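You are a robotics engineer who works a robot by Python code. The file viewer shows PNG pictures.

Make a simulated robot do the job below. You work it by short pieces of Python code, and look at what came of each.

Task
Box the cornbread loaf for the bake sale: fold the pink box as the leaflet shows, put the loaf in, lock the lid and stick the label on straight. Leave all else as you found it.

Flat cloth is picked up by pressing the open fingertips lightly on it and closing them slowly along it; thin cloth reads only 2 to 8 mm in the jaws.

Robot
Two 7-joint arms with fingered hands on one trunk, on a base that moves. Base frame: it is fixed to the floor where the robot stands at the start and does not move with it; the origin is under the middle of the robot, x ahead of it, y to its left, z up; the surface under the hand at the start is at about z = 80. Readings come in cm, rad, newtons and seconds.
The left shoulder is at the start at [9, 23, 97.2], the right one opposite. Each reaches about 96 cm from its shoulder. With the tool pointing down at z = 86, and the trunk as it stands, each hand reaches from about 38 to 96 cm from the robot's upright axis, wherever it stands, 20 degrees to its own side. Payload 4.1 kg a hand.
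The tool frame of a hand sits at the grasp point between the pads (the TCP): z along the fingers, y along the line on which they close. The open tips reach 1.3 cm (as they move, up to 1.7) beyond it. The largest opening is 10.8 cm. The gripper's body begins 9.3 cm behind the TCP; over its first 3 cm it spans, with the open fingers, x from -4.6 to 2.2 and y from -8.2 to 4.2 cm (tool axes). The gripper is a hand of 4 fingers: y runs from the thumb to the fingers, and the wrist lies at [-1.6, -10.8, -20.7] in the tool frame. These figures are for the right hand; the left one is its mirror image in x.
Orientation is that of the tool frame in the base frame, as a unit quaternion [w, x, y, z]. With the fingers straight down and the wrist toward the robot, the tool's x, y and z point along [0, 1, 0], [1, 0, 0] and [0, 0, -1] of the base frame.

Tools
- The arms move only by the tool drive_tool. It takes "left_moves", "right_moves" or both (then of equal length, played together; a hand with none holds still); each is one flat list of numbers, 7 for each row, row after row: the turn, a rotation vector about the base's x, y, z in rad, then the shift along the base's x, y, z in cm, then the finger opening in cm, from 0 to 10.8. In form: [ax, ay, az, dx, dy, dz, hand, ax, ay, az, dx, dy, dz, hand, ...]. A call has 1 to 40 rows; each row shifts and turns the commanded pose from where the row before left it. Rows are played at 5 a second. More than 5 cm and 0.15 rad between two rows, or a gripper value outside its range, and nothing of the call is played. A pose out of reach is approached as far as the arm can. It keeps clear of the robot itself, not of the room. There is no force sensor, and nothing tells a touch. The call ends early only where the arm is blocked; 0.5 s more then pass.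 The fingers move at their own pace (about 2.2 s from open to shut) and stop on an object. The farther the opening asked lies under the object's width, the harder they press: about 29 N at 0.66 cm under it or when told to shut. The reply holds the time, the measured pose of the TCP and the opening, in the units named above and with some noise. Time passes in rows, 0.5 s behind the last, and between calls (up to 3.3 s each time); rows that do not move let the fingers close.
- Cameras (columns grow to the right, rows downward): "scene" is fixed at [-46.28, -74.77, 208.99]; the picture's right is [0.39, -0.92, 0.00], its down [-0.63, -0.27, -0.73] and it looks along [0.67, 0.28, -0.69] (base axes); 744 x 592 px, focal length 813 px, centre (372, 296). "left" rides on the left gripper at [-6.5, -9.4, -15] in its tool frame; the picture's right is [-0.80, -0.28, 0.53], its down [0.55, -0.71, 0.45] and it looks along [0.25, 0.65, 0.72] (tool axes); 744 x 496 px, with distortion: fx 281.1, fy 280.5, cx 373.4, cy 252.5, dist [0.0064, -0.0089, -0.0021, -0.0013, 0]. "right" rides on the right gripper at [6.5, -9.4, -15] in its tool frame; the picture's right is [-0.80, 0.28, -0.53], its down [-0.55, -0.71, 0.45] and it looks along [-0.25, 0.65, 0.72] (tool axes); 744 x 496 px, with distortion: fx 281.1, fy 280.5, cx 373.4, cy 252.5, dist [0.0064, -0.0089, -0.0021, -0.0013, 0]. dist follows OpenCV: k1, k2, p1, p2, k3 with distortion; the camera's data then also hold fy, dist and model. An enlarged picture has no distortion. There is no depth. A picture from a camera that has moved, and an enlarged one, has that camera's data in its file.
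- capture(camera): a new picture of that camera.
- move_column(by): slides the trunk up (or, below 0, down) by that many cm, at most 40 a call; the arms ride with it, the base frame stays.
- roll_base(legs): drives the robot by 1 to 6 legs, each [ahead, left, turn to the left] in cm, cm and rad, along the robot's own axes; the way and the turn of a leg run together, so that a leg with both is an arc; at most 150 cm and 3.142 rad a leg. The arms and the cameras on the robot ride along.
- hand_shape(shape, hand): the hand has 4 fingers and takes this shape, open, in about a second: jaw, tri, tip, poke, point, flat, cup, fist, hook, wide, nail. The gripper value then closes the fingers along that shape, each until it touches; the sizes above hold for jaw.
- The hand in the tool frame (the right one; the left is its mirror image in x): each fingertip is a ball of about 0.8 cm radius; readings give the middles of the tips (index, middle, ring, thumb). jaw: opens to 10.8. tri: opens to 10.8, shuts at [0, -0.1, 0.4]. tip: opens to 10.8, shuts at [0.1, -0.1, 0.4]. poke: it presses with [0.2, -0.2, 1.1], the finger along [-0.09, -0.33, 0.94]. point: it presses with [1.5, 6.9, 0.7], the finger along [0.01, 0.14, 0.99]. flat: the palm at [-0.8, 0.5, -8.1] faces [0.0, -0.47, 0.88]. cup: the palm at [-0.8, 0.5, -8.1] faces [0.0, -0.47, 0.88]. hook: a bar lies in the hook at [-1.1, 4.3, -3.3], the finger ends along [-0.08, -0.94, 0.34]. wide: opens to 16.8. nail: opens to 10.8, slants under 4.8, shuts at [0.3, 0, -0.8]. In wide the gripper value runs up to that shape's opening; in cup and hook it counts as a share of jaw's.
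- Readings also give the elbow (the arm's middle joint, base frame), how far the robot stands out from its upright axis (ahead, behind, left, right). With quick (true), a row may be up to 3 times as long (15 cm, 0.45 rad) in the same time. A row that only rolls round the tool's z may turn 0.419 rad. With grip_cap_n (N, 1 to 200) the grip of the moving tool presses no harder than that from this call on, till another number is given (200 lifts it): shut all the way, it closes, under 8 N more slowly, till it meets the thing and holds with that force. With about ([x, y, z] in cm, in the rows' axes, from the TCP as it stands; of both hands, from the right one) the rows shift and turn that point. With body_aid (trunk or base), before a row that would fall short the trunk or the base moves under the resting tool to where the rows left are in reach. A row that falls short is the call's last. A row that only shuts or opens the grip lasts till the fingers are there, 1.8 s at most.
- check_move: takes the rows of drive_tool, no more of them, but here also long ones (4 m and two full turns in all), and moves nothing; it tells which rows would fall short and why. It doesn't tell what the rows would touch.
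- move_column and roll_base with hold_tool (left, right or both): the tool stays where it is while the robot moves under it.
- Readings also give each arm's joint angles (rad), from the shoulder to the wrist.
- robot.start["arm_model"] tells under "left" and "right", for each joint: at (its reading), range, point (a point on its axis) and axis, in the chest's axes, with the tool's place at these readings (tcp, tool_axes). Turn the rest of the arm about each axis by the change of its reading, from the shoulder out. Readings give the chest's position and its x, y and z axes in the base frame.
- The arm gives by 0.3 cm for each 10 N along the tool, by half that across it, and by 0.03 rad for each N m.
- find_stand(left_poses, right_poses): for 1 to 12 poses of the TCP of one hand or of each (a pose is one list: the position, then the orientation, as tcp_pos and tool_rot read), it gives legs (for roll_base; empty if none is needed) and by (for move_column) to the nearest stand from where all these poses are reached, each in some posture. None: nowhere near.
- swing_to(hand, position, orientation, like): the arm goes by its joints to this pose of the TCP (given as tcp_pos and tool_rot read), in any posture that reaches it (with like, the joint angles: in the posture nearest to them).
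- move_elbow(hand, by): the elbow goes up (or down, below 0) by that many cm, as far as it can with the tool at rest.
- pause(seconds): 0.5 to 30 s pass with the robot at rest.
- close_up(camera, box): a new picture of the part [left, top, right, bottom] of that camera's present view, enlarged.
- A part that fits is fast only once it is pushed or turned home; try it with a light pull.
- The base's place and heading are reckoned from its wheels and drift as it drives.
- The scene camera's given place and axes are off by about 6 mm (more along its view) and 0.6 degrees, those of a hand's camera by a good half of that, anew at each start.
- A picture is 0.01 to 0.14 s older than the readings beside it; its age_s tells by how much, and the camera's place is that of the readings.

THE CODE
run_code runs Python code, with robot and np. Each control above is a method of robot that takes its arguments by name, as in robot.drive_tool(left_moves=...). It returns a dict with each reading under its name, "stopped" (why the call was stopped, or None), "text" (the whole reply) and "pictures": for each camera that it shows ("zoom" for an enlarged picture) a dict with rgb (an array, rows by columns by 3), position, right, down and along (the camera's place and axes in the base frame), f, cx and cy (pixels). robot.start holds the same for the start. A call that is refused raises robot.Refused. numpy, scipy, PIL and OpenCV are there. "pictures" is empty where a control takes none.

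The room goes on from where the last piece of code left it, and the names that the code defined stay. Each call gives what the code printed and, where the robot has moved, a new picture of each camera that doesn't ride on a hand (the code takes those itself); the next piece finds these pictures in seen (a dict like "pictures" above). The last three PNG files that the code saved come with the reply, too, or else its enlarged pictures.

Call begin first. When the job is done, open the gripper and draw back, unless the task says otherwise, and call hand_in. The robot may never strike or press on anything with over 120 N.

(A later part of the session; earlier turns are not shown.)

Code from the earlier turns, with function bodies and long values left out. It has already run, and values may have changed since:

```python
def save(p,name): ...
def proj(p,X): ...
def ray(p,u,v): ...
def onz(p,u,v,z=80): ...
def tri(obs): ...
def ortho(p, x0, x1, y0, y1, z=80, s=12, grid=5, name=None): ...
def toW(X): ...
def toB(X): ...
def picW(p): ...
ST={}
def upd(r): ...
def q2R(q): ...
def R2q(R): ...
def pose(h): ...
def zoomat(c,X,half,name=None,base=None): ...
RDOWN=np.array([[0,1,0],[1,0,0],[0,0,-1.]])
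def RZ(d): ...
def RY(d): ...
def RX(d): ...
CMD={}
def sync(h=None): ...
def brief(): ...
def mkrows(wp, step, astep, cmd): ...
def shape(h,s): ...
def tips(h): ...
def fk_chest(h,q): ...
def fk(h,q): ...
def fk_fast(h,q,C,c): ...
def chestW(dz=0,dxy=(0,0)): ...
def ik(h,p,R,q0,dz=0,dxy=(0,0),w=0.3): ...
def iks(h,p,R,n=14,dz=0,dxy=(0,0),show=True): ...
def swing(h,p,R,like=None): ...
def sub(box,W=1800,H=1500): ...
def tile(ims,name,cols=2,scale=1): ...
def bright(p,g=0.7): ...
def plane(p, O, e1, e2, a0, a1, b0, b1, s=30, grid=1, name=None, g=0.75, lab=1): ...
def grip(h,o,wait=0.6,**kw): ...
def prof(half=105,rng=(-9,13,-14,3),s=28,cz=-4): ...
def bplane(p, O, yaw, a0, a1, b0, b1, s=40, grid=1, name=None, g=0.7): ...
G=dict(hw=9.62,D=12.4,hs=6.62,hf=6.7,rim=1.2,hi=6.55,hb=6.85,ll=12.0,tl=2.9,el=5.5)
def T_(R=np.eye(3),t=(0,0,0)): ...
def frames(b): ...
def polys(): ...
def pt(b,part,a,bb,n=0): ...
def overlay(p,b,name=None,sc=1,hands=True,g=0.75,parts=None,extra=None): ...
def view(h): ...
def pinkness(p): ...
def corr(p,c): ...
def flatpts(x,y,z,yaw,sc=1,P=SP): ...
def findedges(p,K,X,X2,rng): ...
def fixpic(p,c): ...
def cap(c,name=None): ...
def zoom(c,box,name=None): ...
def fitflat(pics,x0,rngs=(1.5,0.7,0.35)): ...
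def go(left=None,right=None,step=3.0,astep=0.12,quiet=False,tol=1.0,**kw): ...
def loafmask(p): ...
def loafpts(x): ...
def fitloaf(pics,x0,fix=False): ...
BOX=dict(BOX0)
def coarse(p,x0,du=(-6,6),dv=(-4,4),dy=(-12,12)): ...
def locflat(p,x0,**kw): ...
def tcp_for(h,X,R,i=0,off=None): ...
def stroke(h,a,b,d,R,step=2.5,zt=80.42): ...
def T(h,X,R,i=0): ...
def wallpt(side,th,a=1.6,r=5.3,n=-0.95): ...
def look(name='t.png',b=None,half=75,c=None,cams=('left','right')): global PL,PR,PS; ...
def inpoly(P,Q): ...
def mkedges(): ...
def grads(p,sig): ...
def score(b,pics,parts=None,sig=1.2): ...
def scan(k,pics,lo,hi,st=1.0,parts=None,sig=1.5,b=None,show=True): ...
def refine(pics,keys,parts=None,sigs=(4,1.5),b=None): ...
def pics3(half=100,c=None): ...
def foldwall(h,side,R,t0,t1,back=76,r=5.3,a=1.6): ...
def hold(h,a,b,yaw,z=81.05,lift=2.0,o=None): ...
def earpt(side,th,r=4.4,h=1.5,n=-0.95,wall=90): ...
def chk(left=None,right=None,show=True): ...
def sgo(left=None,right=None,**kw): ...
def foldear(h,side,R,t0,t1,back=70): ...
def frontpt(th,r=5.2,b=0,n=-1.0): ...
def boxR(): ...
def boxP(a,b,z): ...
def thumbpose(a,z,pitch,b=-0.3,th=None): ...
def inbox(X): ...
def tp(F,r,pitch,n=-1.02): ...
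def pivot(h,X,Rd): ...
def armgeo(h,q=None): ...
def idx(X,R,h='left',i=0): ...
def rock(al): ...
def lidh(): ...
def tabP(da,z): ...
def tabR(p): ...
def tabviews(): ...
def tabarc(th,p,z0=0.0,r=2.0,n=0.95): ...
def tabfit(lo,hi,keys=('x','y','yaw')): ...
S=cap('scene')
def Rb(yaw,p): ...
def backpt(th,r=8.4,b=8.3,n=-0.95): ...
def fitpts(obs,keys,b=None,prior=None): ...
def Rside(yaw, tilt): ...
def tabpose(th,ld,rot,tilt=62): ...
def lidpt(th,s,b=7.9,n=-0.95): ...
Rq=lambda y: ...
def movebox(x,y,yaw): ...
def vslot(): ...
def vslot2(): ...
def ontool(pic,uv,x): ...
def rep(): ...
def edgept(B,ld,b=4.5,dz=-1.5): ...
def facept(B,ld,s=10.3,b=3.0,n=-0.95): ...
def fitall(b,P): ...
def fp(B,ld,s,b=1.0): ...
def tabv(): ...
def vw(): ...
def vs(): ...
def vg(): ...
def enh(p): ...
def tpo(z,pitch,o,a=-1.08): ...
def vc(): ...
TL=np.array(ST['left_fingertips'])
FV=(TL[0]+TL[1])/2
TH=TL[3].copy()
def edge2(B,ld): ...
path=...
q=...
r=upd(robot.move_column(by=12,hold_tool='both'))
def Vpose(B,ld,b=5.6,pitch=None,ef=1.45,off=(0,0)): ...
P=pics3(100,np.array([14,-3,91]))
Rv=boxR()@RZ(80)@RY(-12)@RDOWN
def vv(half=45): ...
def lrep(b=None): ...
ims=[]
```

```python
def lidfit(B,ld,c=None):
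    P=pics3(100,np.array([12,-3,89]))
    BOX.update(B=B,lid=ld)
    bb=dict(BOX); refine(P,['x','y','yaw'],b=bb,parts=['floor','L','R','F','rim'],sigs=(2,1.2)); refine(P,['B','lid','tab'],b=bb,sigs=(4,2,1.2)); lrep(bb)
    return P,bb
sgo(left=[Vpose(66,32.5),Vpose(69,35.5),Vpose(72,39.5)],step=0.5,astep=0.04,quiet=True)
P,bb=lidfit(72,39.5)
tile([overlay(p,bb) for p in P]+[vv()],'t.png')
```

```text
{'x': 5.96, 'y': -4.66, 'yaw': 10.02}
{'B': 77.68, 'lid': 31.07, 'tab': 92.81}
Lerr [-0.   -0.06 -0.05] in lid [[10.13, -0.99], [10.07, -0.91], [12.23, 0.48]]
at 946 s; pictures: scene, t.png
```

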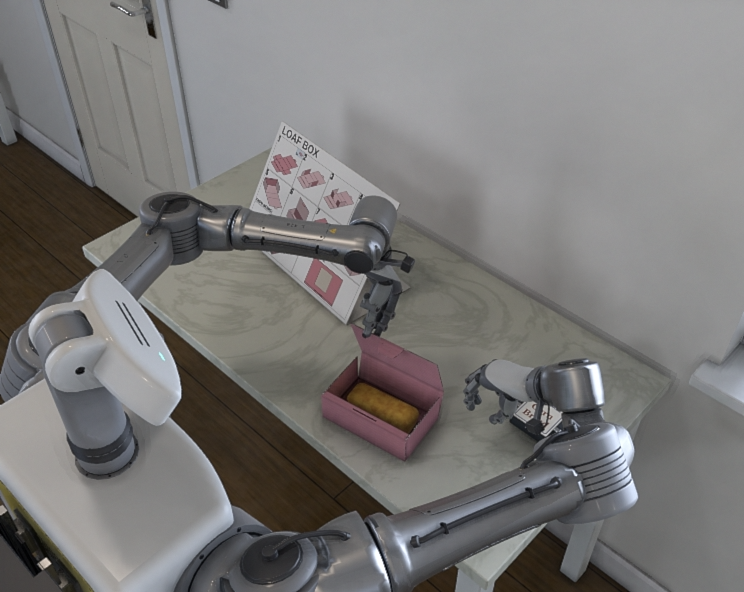

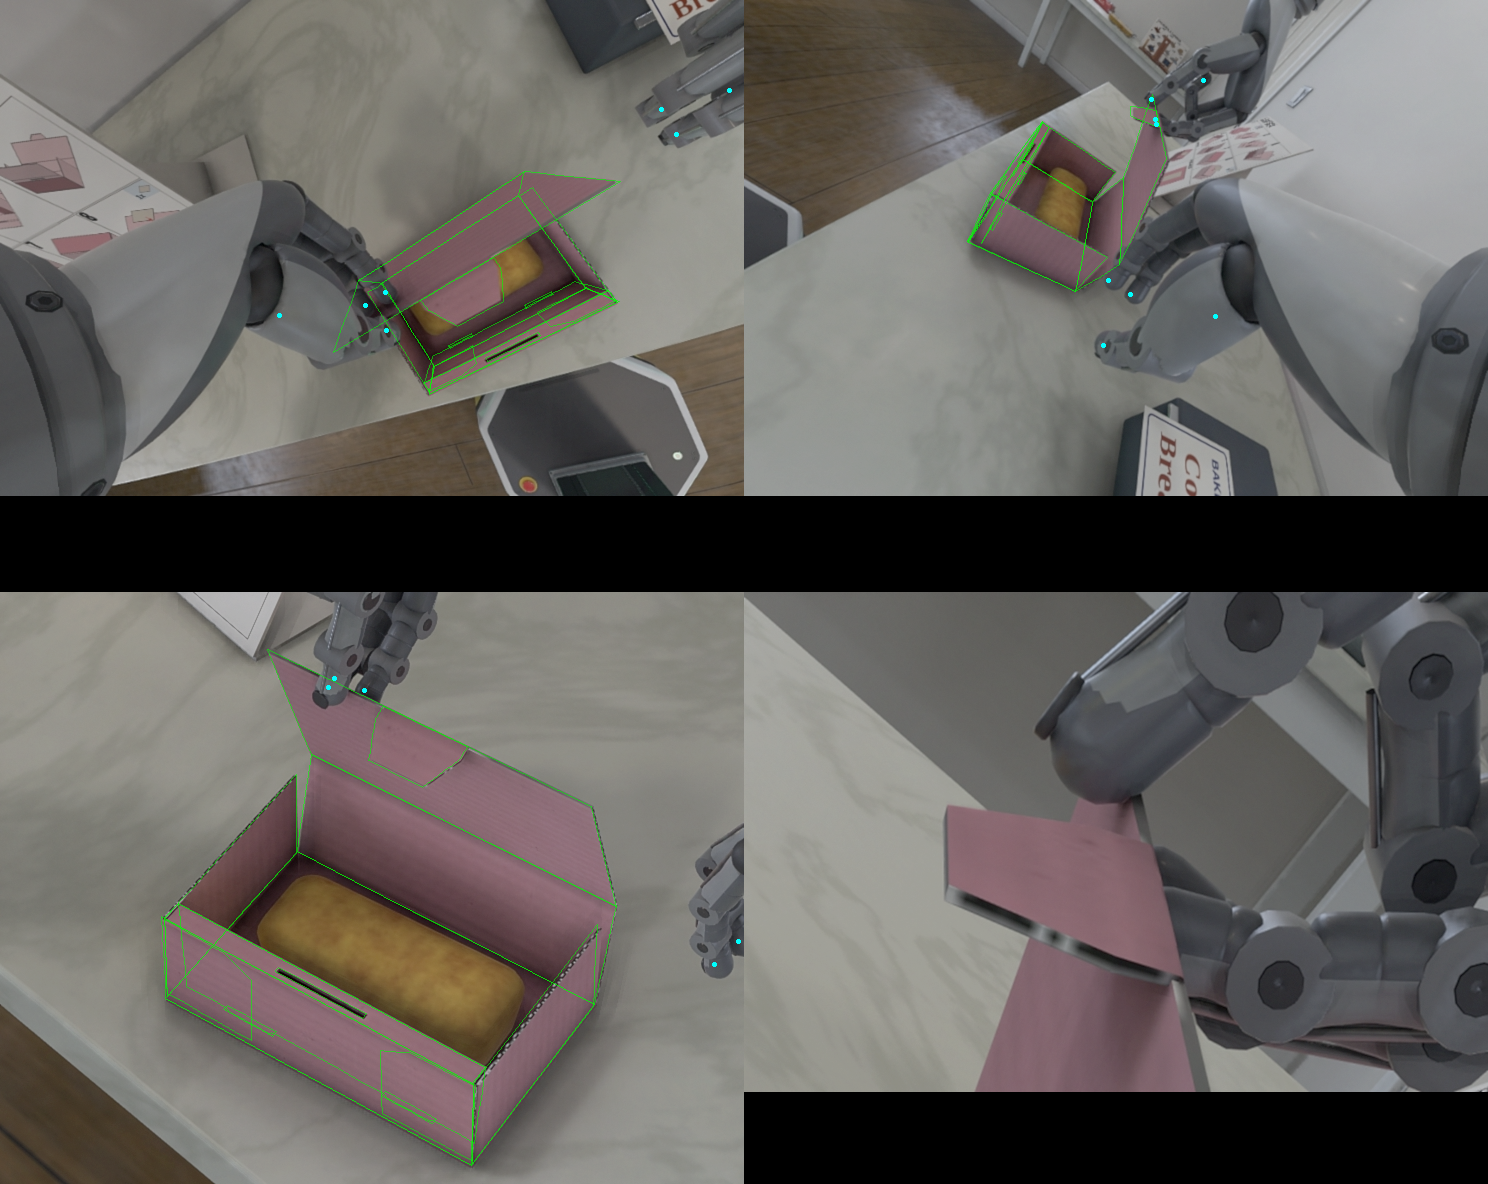

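```python
BOX.update(x=bb['x'],y=bb['y'],yaw=bb['yaw'])
sgo(left=[Vpose(75,39,ef=1.85,pitch=-35),Vpose(75,46,ef=1.85,pitch=-29)],step=0.4,astep=0.04,quiet=True)
P,bb=lidfit(77,43)
tile([overlay(p,bb) for p in P]+[vv()],'t.png')
```

```text
{'x': 6.06, 'y': -4.71, 'yaw': 10.32}
{'B': 74.47, 'lid': 47.5, 'tab': 99.11}
Lerr [-0.12 -0.08 -0.  ] in lid [[10.29, -0.86], [10.24, -0.82], [12.49, 0.2]]
at 948 s; pictures: scene, t.png
```

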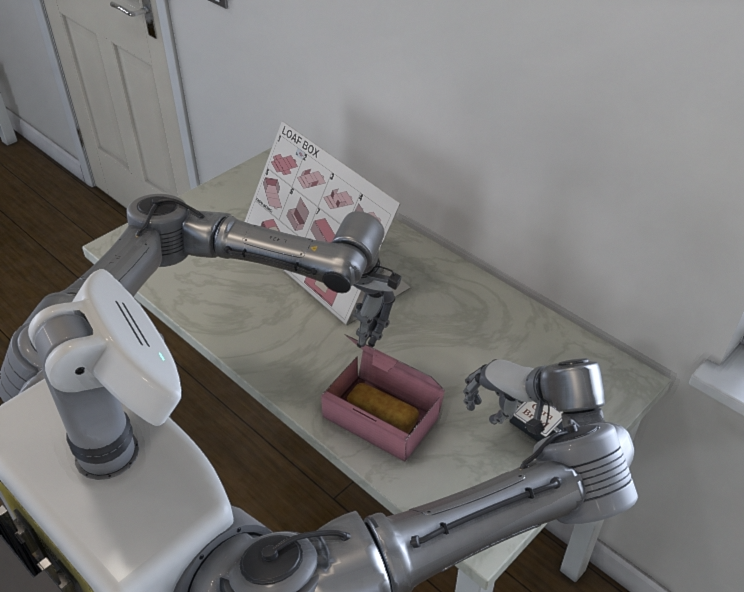

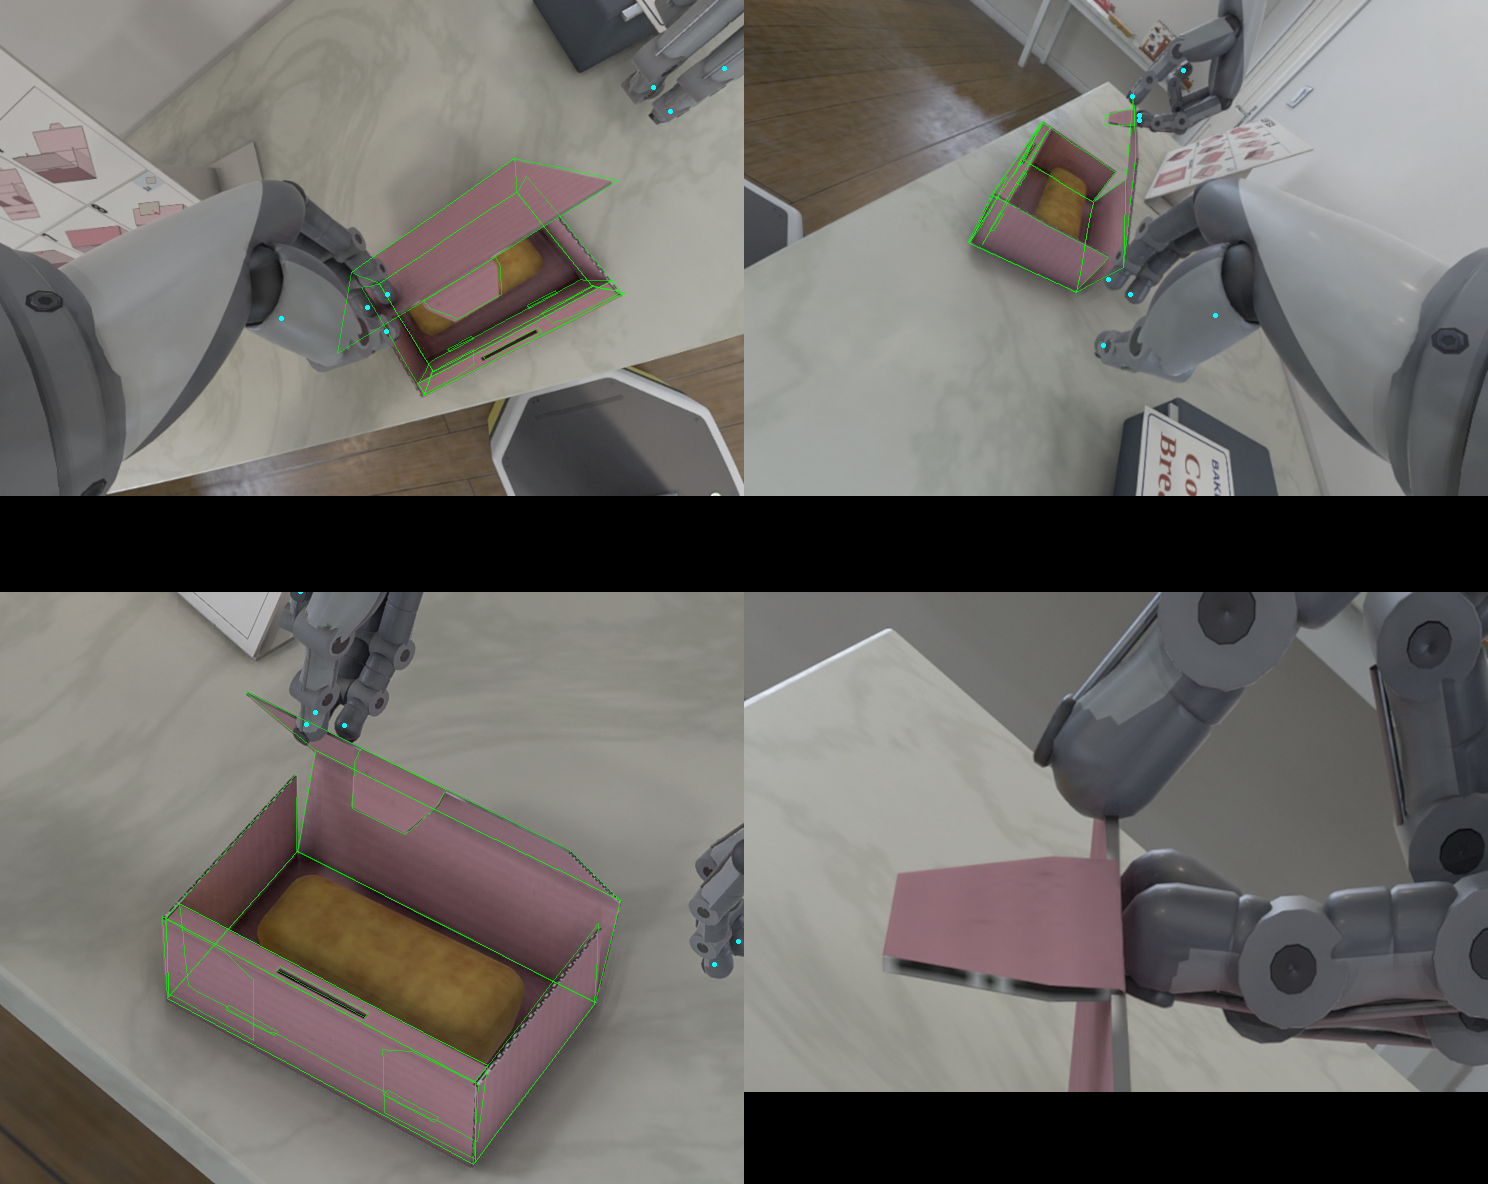

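```python
def V2(B,ld,ef=1.7,dp=143,off=(0,0)): return Vpose(B,ld,ef=ef,pitch=B+ld-dp,off=off)
sgo(left=[V2(77,52,dp=146),V2(79,58,dp=144),V2(80.5,63)],right=[(boxP(9,-19,10),boxR()@RZ(85)@RY(-8)@RDOWN),(boxP(8,-18.5,8),boxR()@RZ(88)@RY(-4)@RDOWN),(boxP(7.05,-18,6),boxR()@RZ(90)@RDOWN)],step=0.5,astep=0.04,quiet=True)
P,bb=lidfit(80.5,63)
tile([overlay(p,bb) for p in P]+[vv(60)],'t.png')
```

```text
{'x': 5.99, 'y': -4.72, 'yaw': 10.37}
{'B': 80.82, 'lid': 61.61, 'tab': 98.12}
Lerr [ 0.1  -0.09  0.14] in lid [[10.29, -0.89], [10.34, -0.94], [12.34, 0.66]]
at 952 s; pictures: scene, t.png
```

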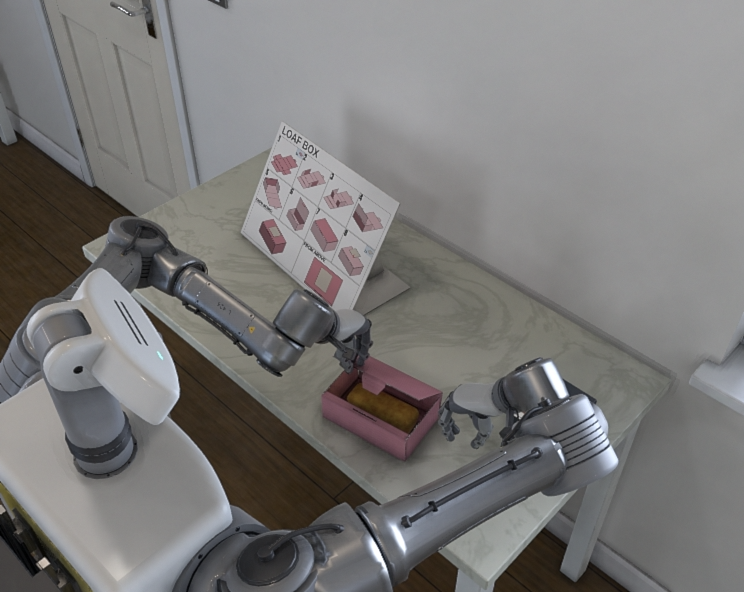

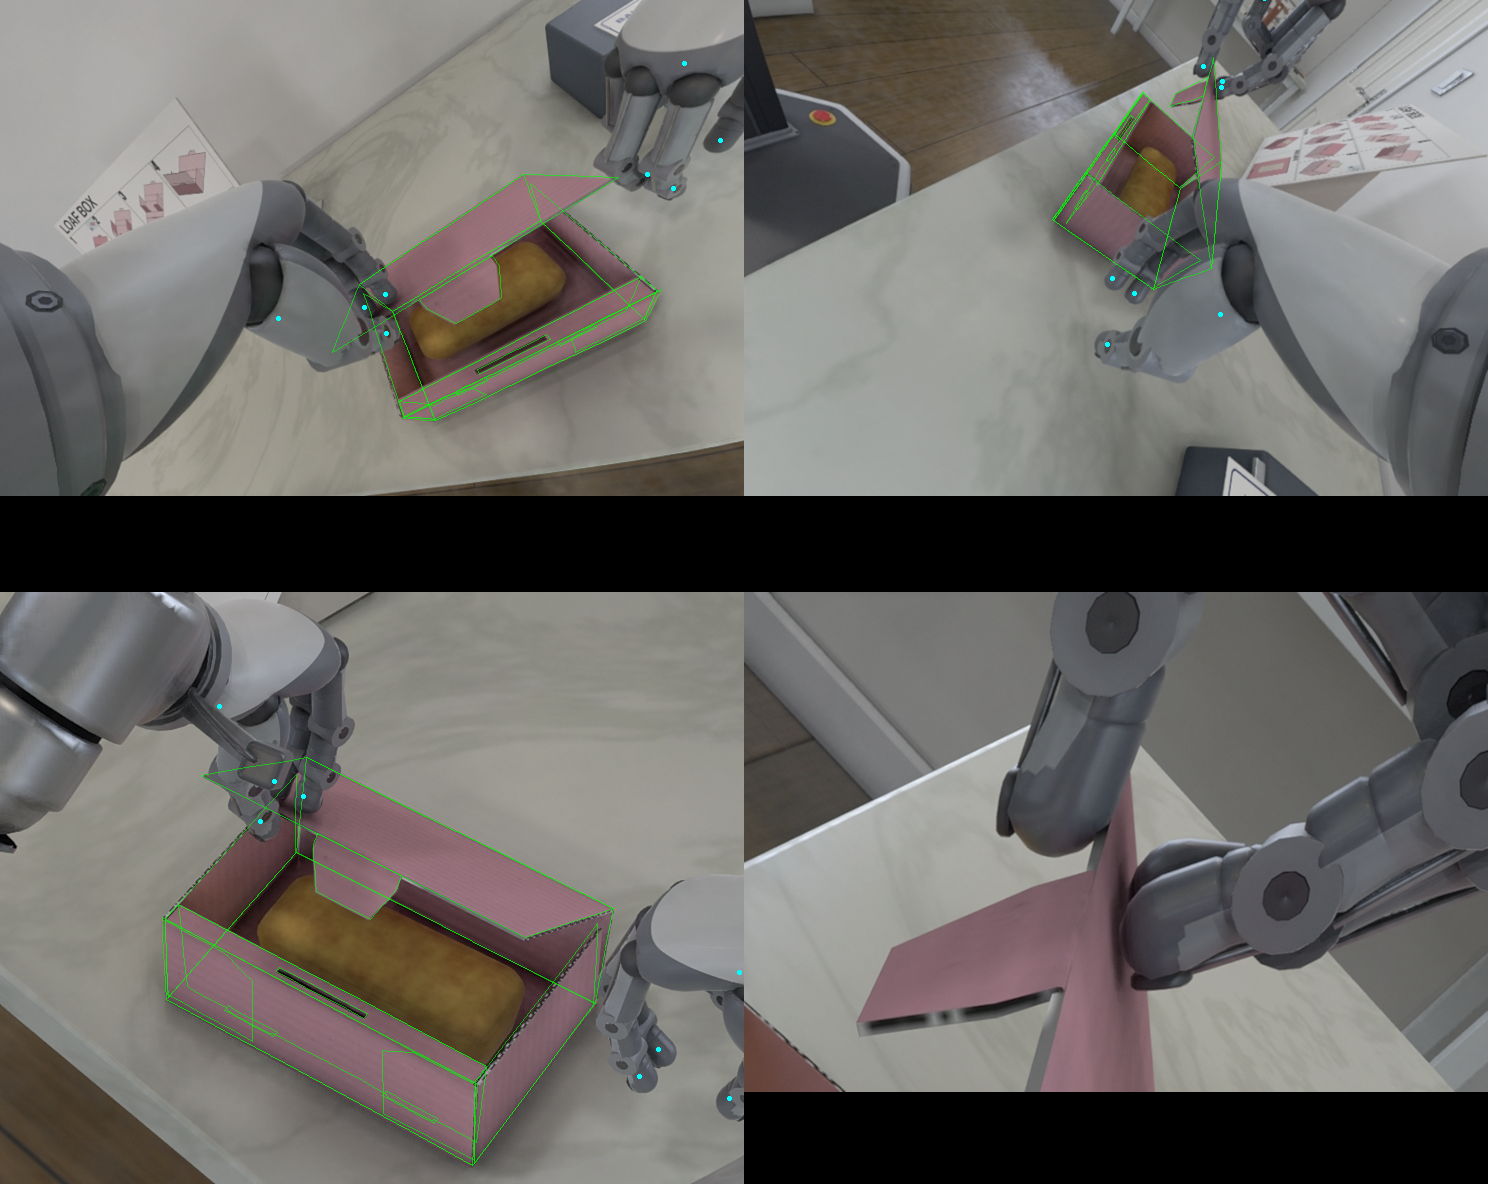

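```python
def V2(B,ld,ef=1.7,dp=147,off=(0,0)): return Vpose(B,ld,ef=ef,pitch=B+ld-dp,off=off)
sgo(left=[V2(82.5,68,dp=146),V2(84.5,73),V2(85.5,76)],step=0.5,astep=0.04,quiet=True)
P,bb=lidfit(85.5,76); bb.update(tab=98)
def tipinfo(b): print('tab tip',inbox(pt(b,'tab',2.9,0)).round(2),'edge',inbox(pt(b,'lid',12,0)).round(2))
tipinfo(bb)
def vt(h=32): return zoomat('right',boxP(0.5,0,7.6),h)
tile([overlay(P[0],bb),overlay(P[2],bb),overlay(vt(45),None,hands=False),overlay(zoomat('left',boxP(0.5,0,7.6),80),None,hands=False)],'t.png'); brief()
```

```text
{'x': 5.95, 'y': -4.73, 'yaw': 10.36}
{'B': 83.78, 'lid': 77.83, 'tab': 95.23}
Lerr [-0.   -0.02 -0.1 ] in lid [[10.43, -0.78], [10.39, -0.82], [12.53, 0.53]]
tab tip [ 1.21 -0.06  7.74] edge [ 1.74 -0.06 10.6 ]
left tcp [ 7.15  1.17 91.12] err [ 0.   -0.02 -0.1 ] rot err [-0.2  0.  -0.3] open 0.61 tri q [ 0.89  0.87 -1.48  2.25  0.05 -1.62  1.85] elb [-14.  34. 111.]
right tcp [ 15.83 -21.09  86.25] err [-0.19  0.07  0.1 ] rot err [0.3 0.2 0.2] open 2.53 tri q [ 1.53  0.63 -2.25  1.21  0.01  0.7   1.18] elb [ -3. -47. 128.]
at 954 s; pictures: scene, t.png
```

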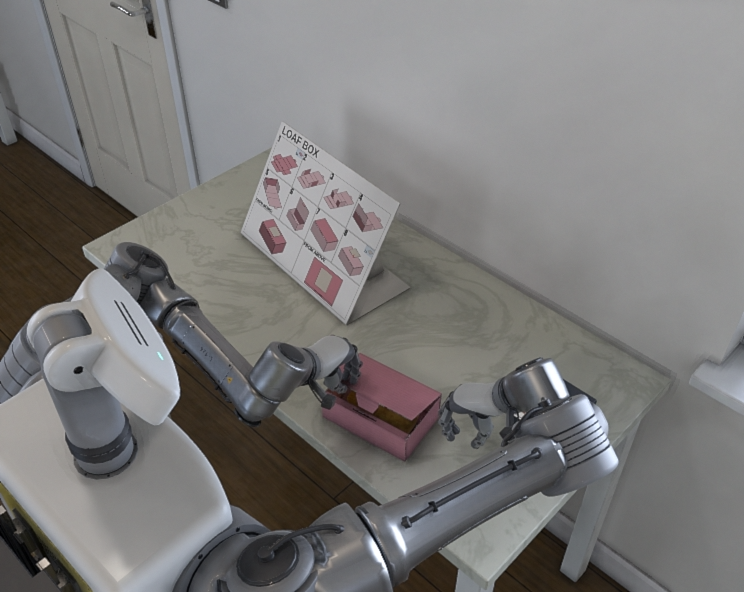

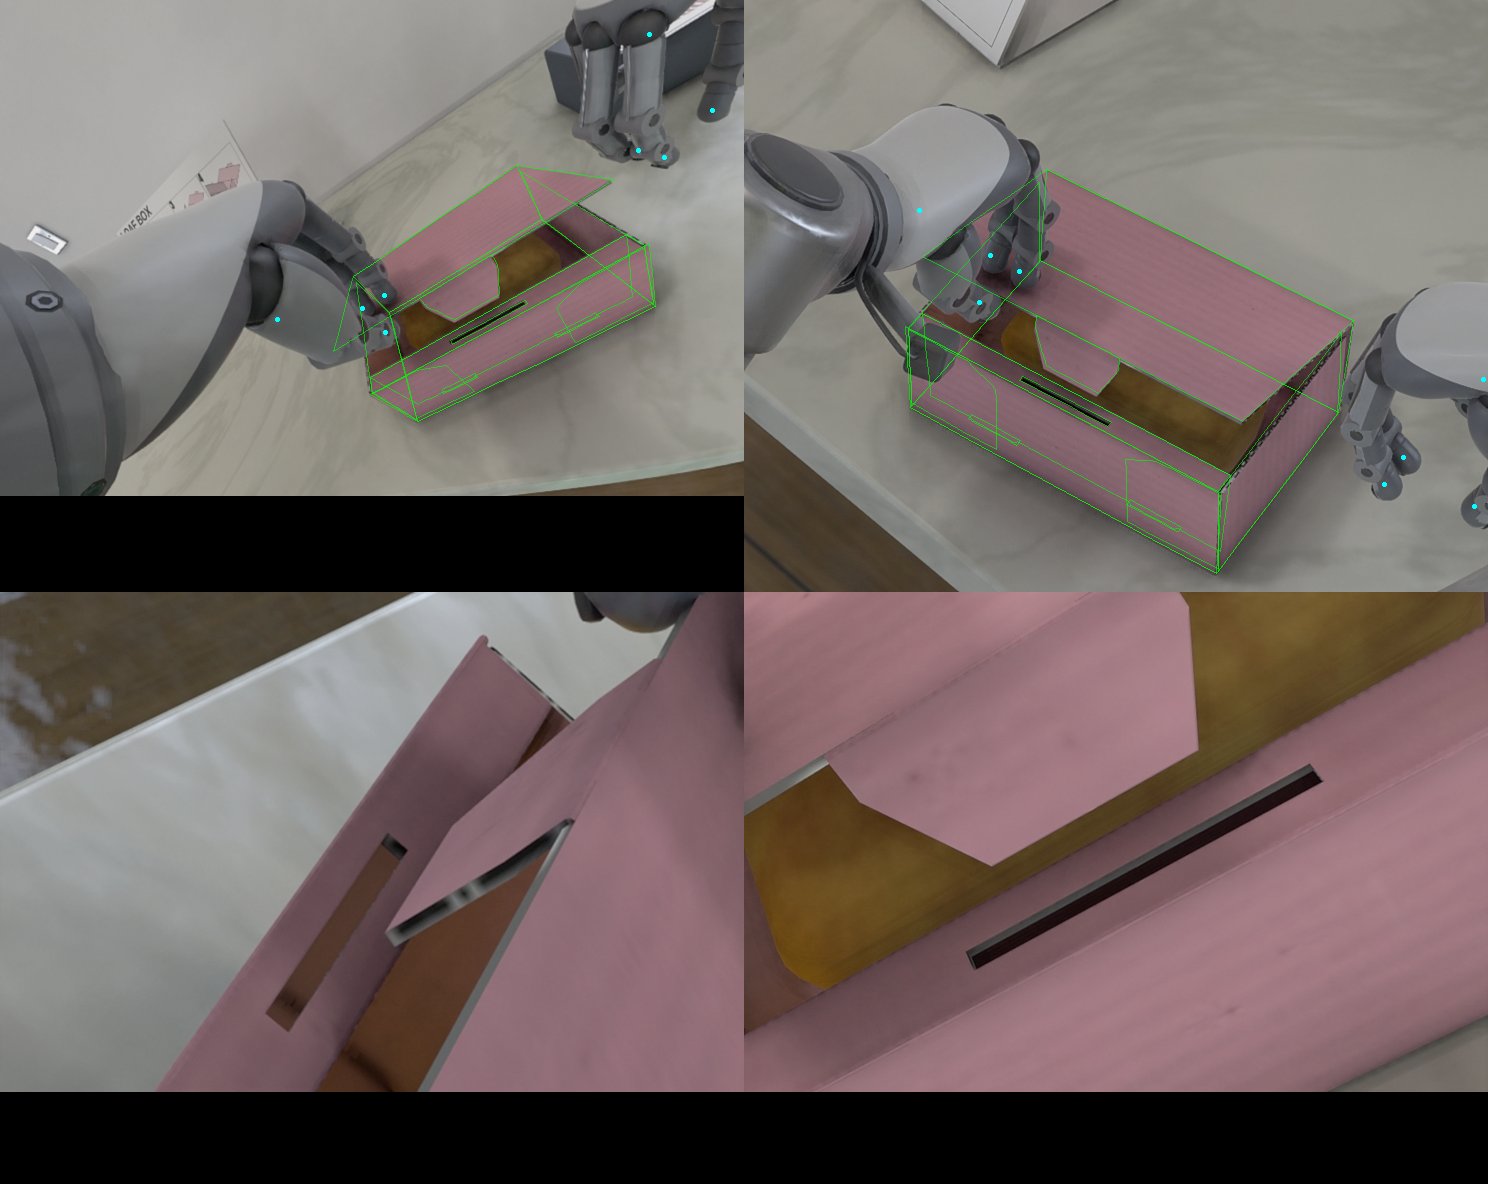

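```python
BOX.update(x=bb['x'],y=bb['y'],yaw=bb['yaw'])
zr=vt(45); zl=zoomat('left',boxP(0.5,0,7.6),80)
def raybox(p,uv):
    d=ray(p,*uv); 
    o=p['position'] if not isinstance(d,tuple) else d[0]
    d=d if not isinstance(d,tuple) else d[1]
    return inbox(np.asarray(o,float)),boxR().T@d
def onzb(p,uv,z):
    o,d=raybox(p,uv); return o+d*(z-o[2])/d[2]
SR=[(387,241),(407,259),(266,421),(289,439)]; SL=[(222,360),(231,376),(568,173),(578,188)]
print('R',[onzb(zr,u,6.78)[:2].round(2).tolist() for u in SR],raybox(zr,SR[0])[0].round(1))
print('L',[onzb(zl,u,6.78)[:2].round(2).tolist() for u in SL],raybox(zl,SL[0])[0].round(1))
for z in(7.4,7.7,8.0):
    print(z,'R',[onzb(zr,u,z)[:2].round(2).tolist() for u in[(385,339),(394,354),(451,234)]],'L',[onzb(zl,u,z)[:2].round(2).tolist() for u in[(248,274),(454,157)]])
tile([overlay(zr,bb,hands=False),overlay(zl,bb,hands=False),overlay(zoomat('scene',boxP(12.4,-9.6,5.5),12,base=S),None,hands=False)],'t.png')
```

```text
R [[0.49, 2.19], [0.82, 2.17], [0.5, -3.01], [0.82, -3.0]] [  0.2 -27.2  20.7]
L [[0.73, 2.71], [0.44, 2.68], [0.69, -2.66], [0.43, -2.64]] [-10.4  -1.1  23.4]
7.4 R [[1.08, -1.02], [1.25, -1.15], [1.07, 2.15]] L [[1.33, 1.71], [1.34, -1.57]]
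7.7 R [[1.06, -1.61], [1.23, -1.74], [1.05, 1.49]] L [[1.11, 1.65], [1.12, -1.56]]
8.0 R [[1.04, -2.2], [1.21, -2.33], [1.03, 0.83]] L [[0.89, 1.6], [0.9, -1.55]]
at 954 s; pictures: t.png
```

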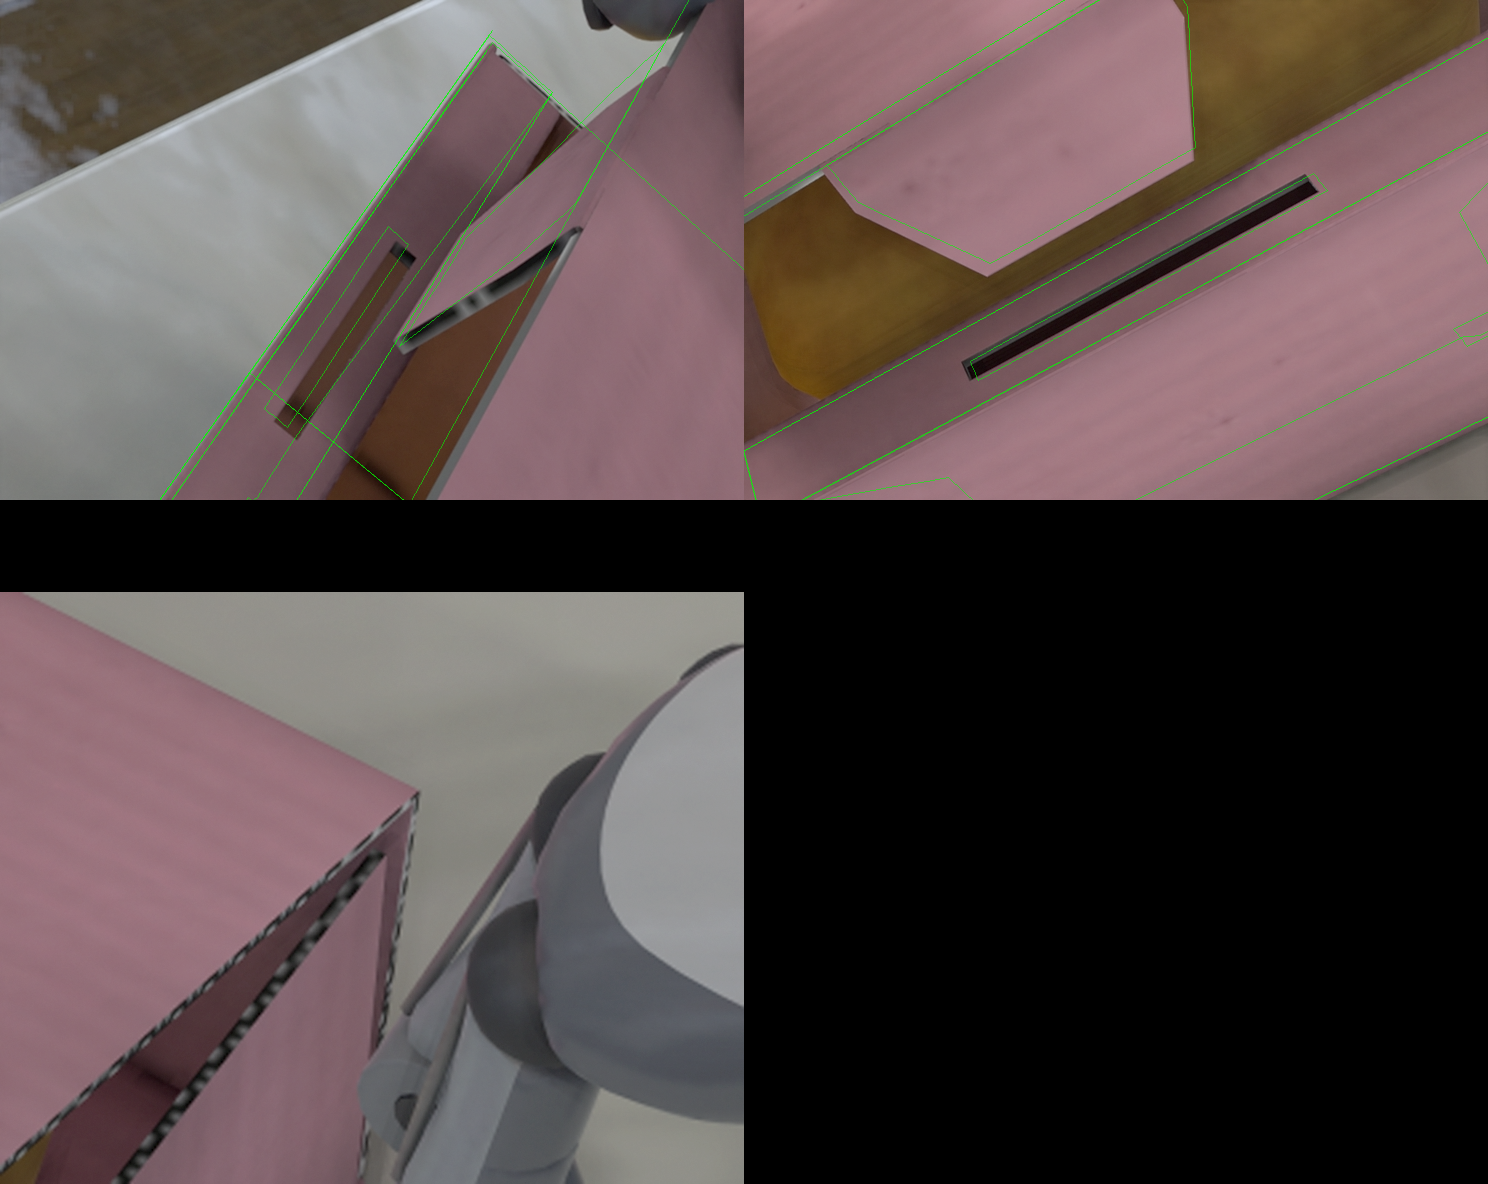

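```python
from scipy.optimize import fsolve
def Vedge(a,z,**kw):
    s=fsolve(lambda x:edge2(*x)[0]-[a,z],[87,78]); return V2(*s,**kw)
p,R,o=CMD['left']; E0=edge2(85.5,76)[0]; print(E0, (Vedge(*E0)[0]-p).round(2))
OFF=p-Vedge(*E0)[0]
def mvE(E,step=0.2,**kw):
    p_,R_=Vedge(*E,**kw); sgo(left=[(p_+OFF,R_)],step=step,astep=0.02,quiet=True); print('cmd edge',np.round(E,2),'Lerr',((pose('left')[0]-CMD['left'][0])@boxR()).round(2),ST['left_fingertips'])
EC=E0+[-0.6,-0.75]; mvE(EC)
def look():
    global zr,zl
    zr=vt(30); zl=zoomat('left',boxP(0.5,0,7.2),70)
    return [overlay(zr,None,hands=False),overlay(zl,None,hands=False),overlay(zoomat('scene',boxP(12.4,-9.6,5.5),12,base=S),None,hands=False),vv(50)]
tile(look(),'t.png')
```

```text
[ 1.55756094 10.63653961] [-0.04 -0.06 -0.  ]
cmd edge [0.96 9.89] Lerr [ 0.09 -0.04 -0.06] [[-0.86, 1.19, 0.44], [0.84, 1.11, 0.44], [2.71, -0.73, -5.89], [-0.12, -1.21, 0.32]]
at 956 s; pictures: scene, t.png
```

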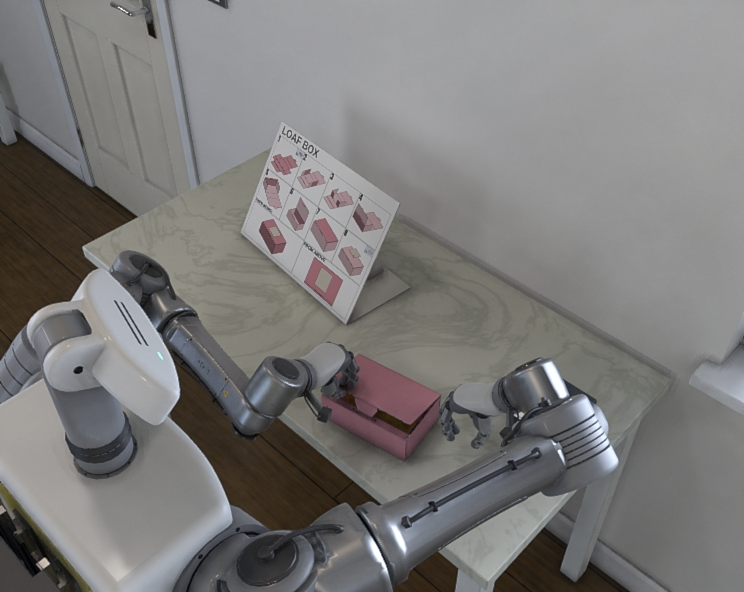

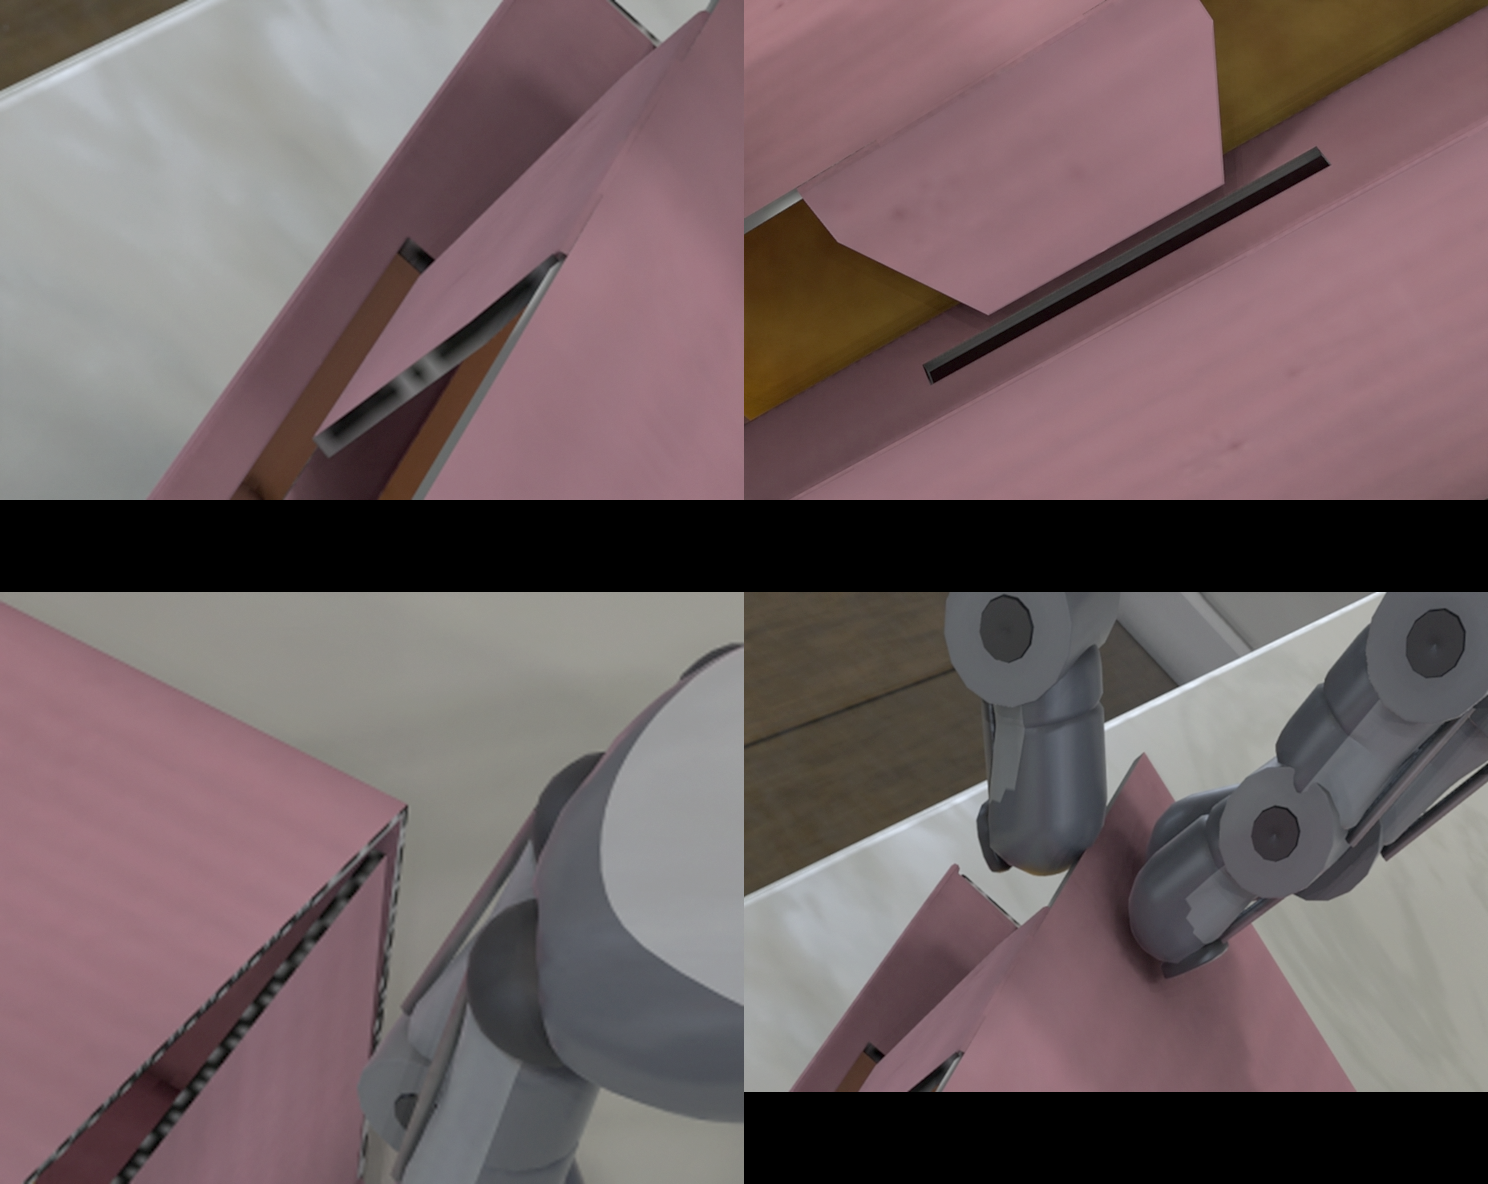

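```python
EC=EC+[-0.24,-0.18]; mvE(EC,step=0.1)
tile(look(),'t.png')
```

```text
cmd edge [0.72 9.71] Lerr [ 0.17 -0.03  0.05] [[-0.86, 1.19, 0.44], [0.84, 1.11, 0.44], [2.71, -0.73, -5.89], [0.06, -1.21, 0.31]]
at 957 s; pictures: scene, t.png
```

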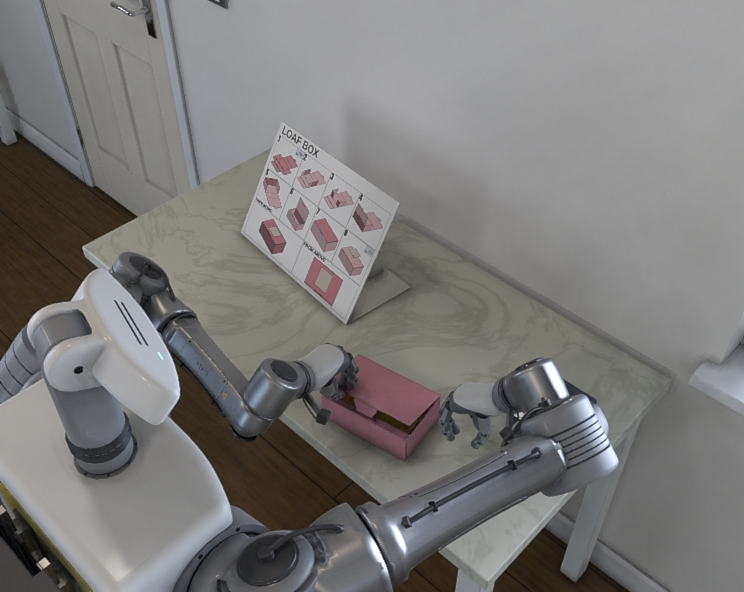

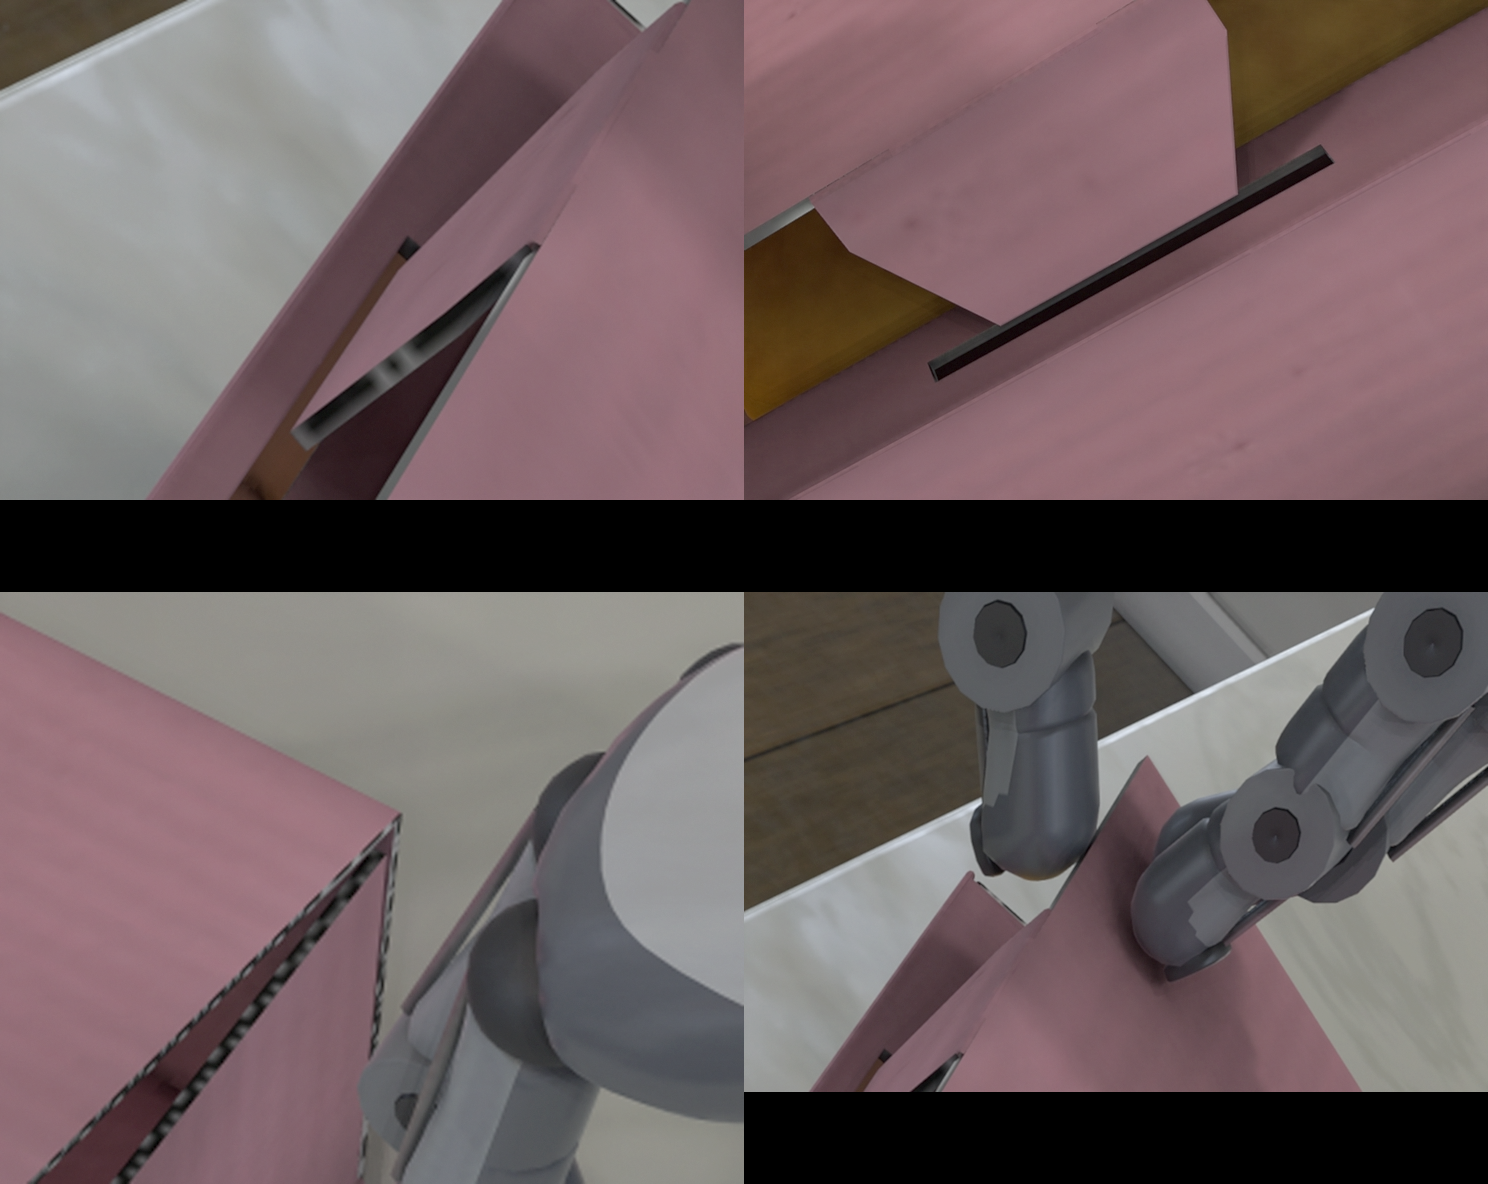

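```python
EC=EC+[-0.05,-0.25]; mvE(EC,step=0.1)
ims=look()[:2]
EC=EC+[-0.04,-0.25]; mvE(EC,step=0.1)
tile(ims+look()[:2],'t.png')
```

```text
cmd edge [0.67 9.46] Lerr [0.14 0.12 0.09] [[-0.86, 1.19, 0.44], [0.9, 1.22, 0.46], [2.71, -0.73, -5.89], [0.06, -1.21, 0.31]]
cmd edge [0.63 9.21] Lerr [0.2  0.03 0.15] [[-0.86, 1.19, 0.44], [1.01, 1.19, 0.42], [2.71, -0.73, -5.89], [-0.04, -1.17, 0.3]]
at 959 s; pictures: scene, t.png
```

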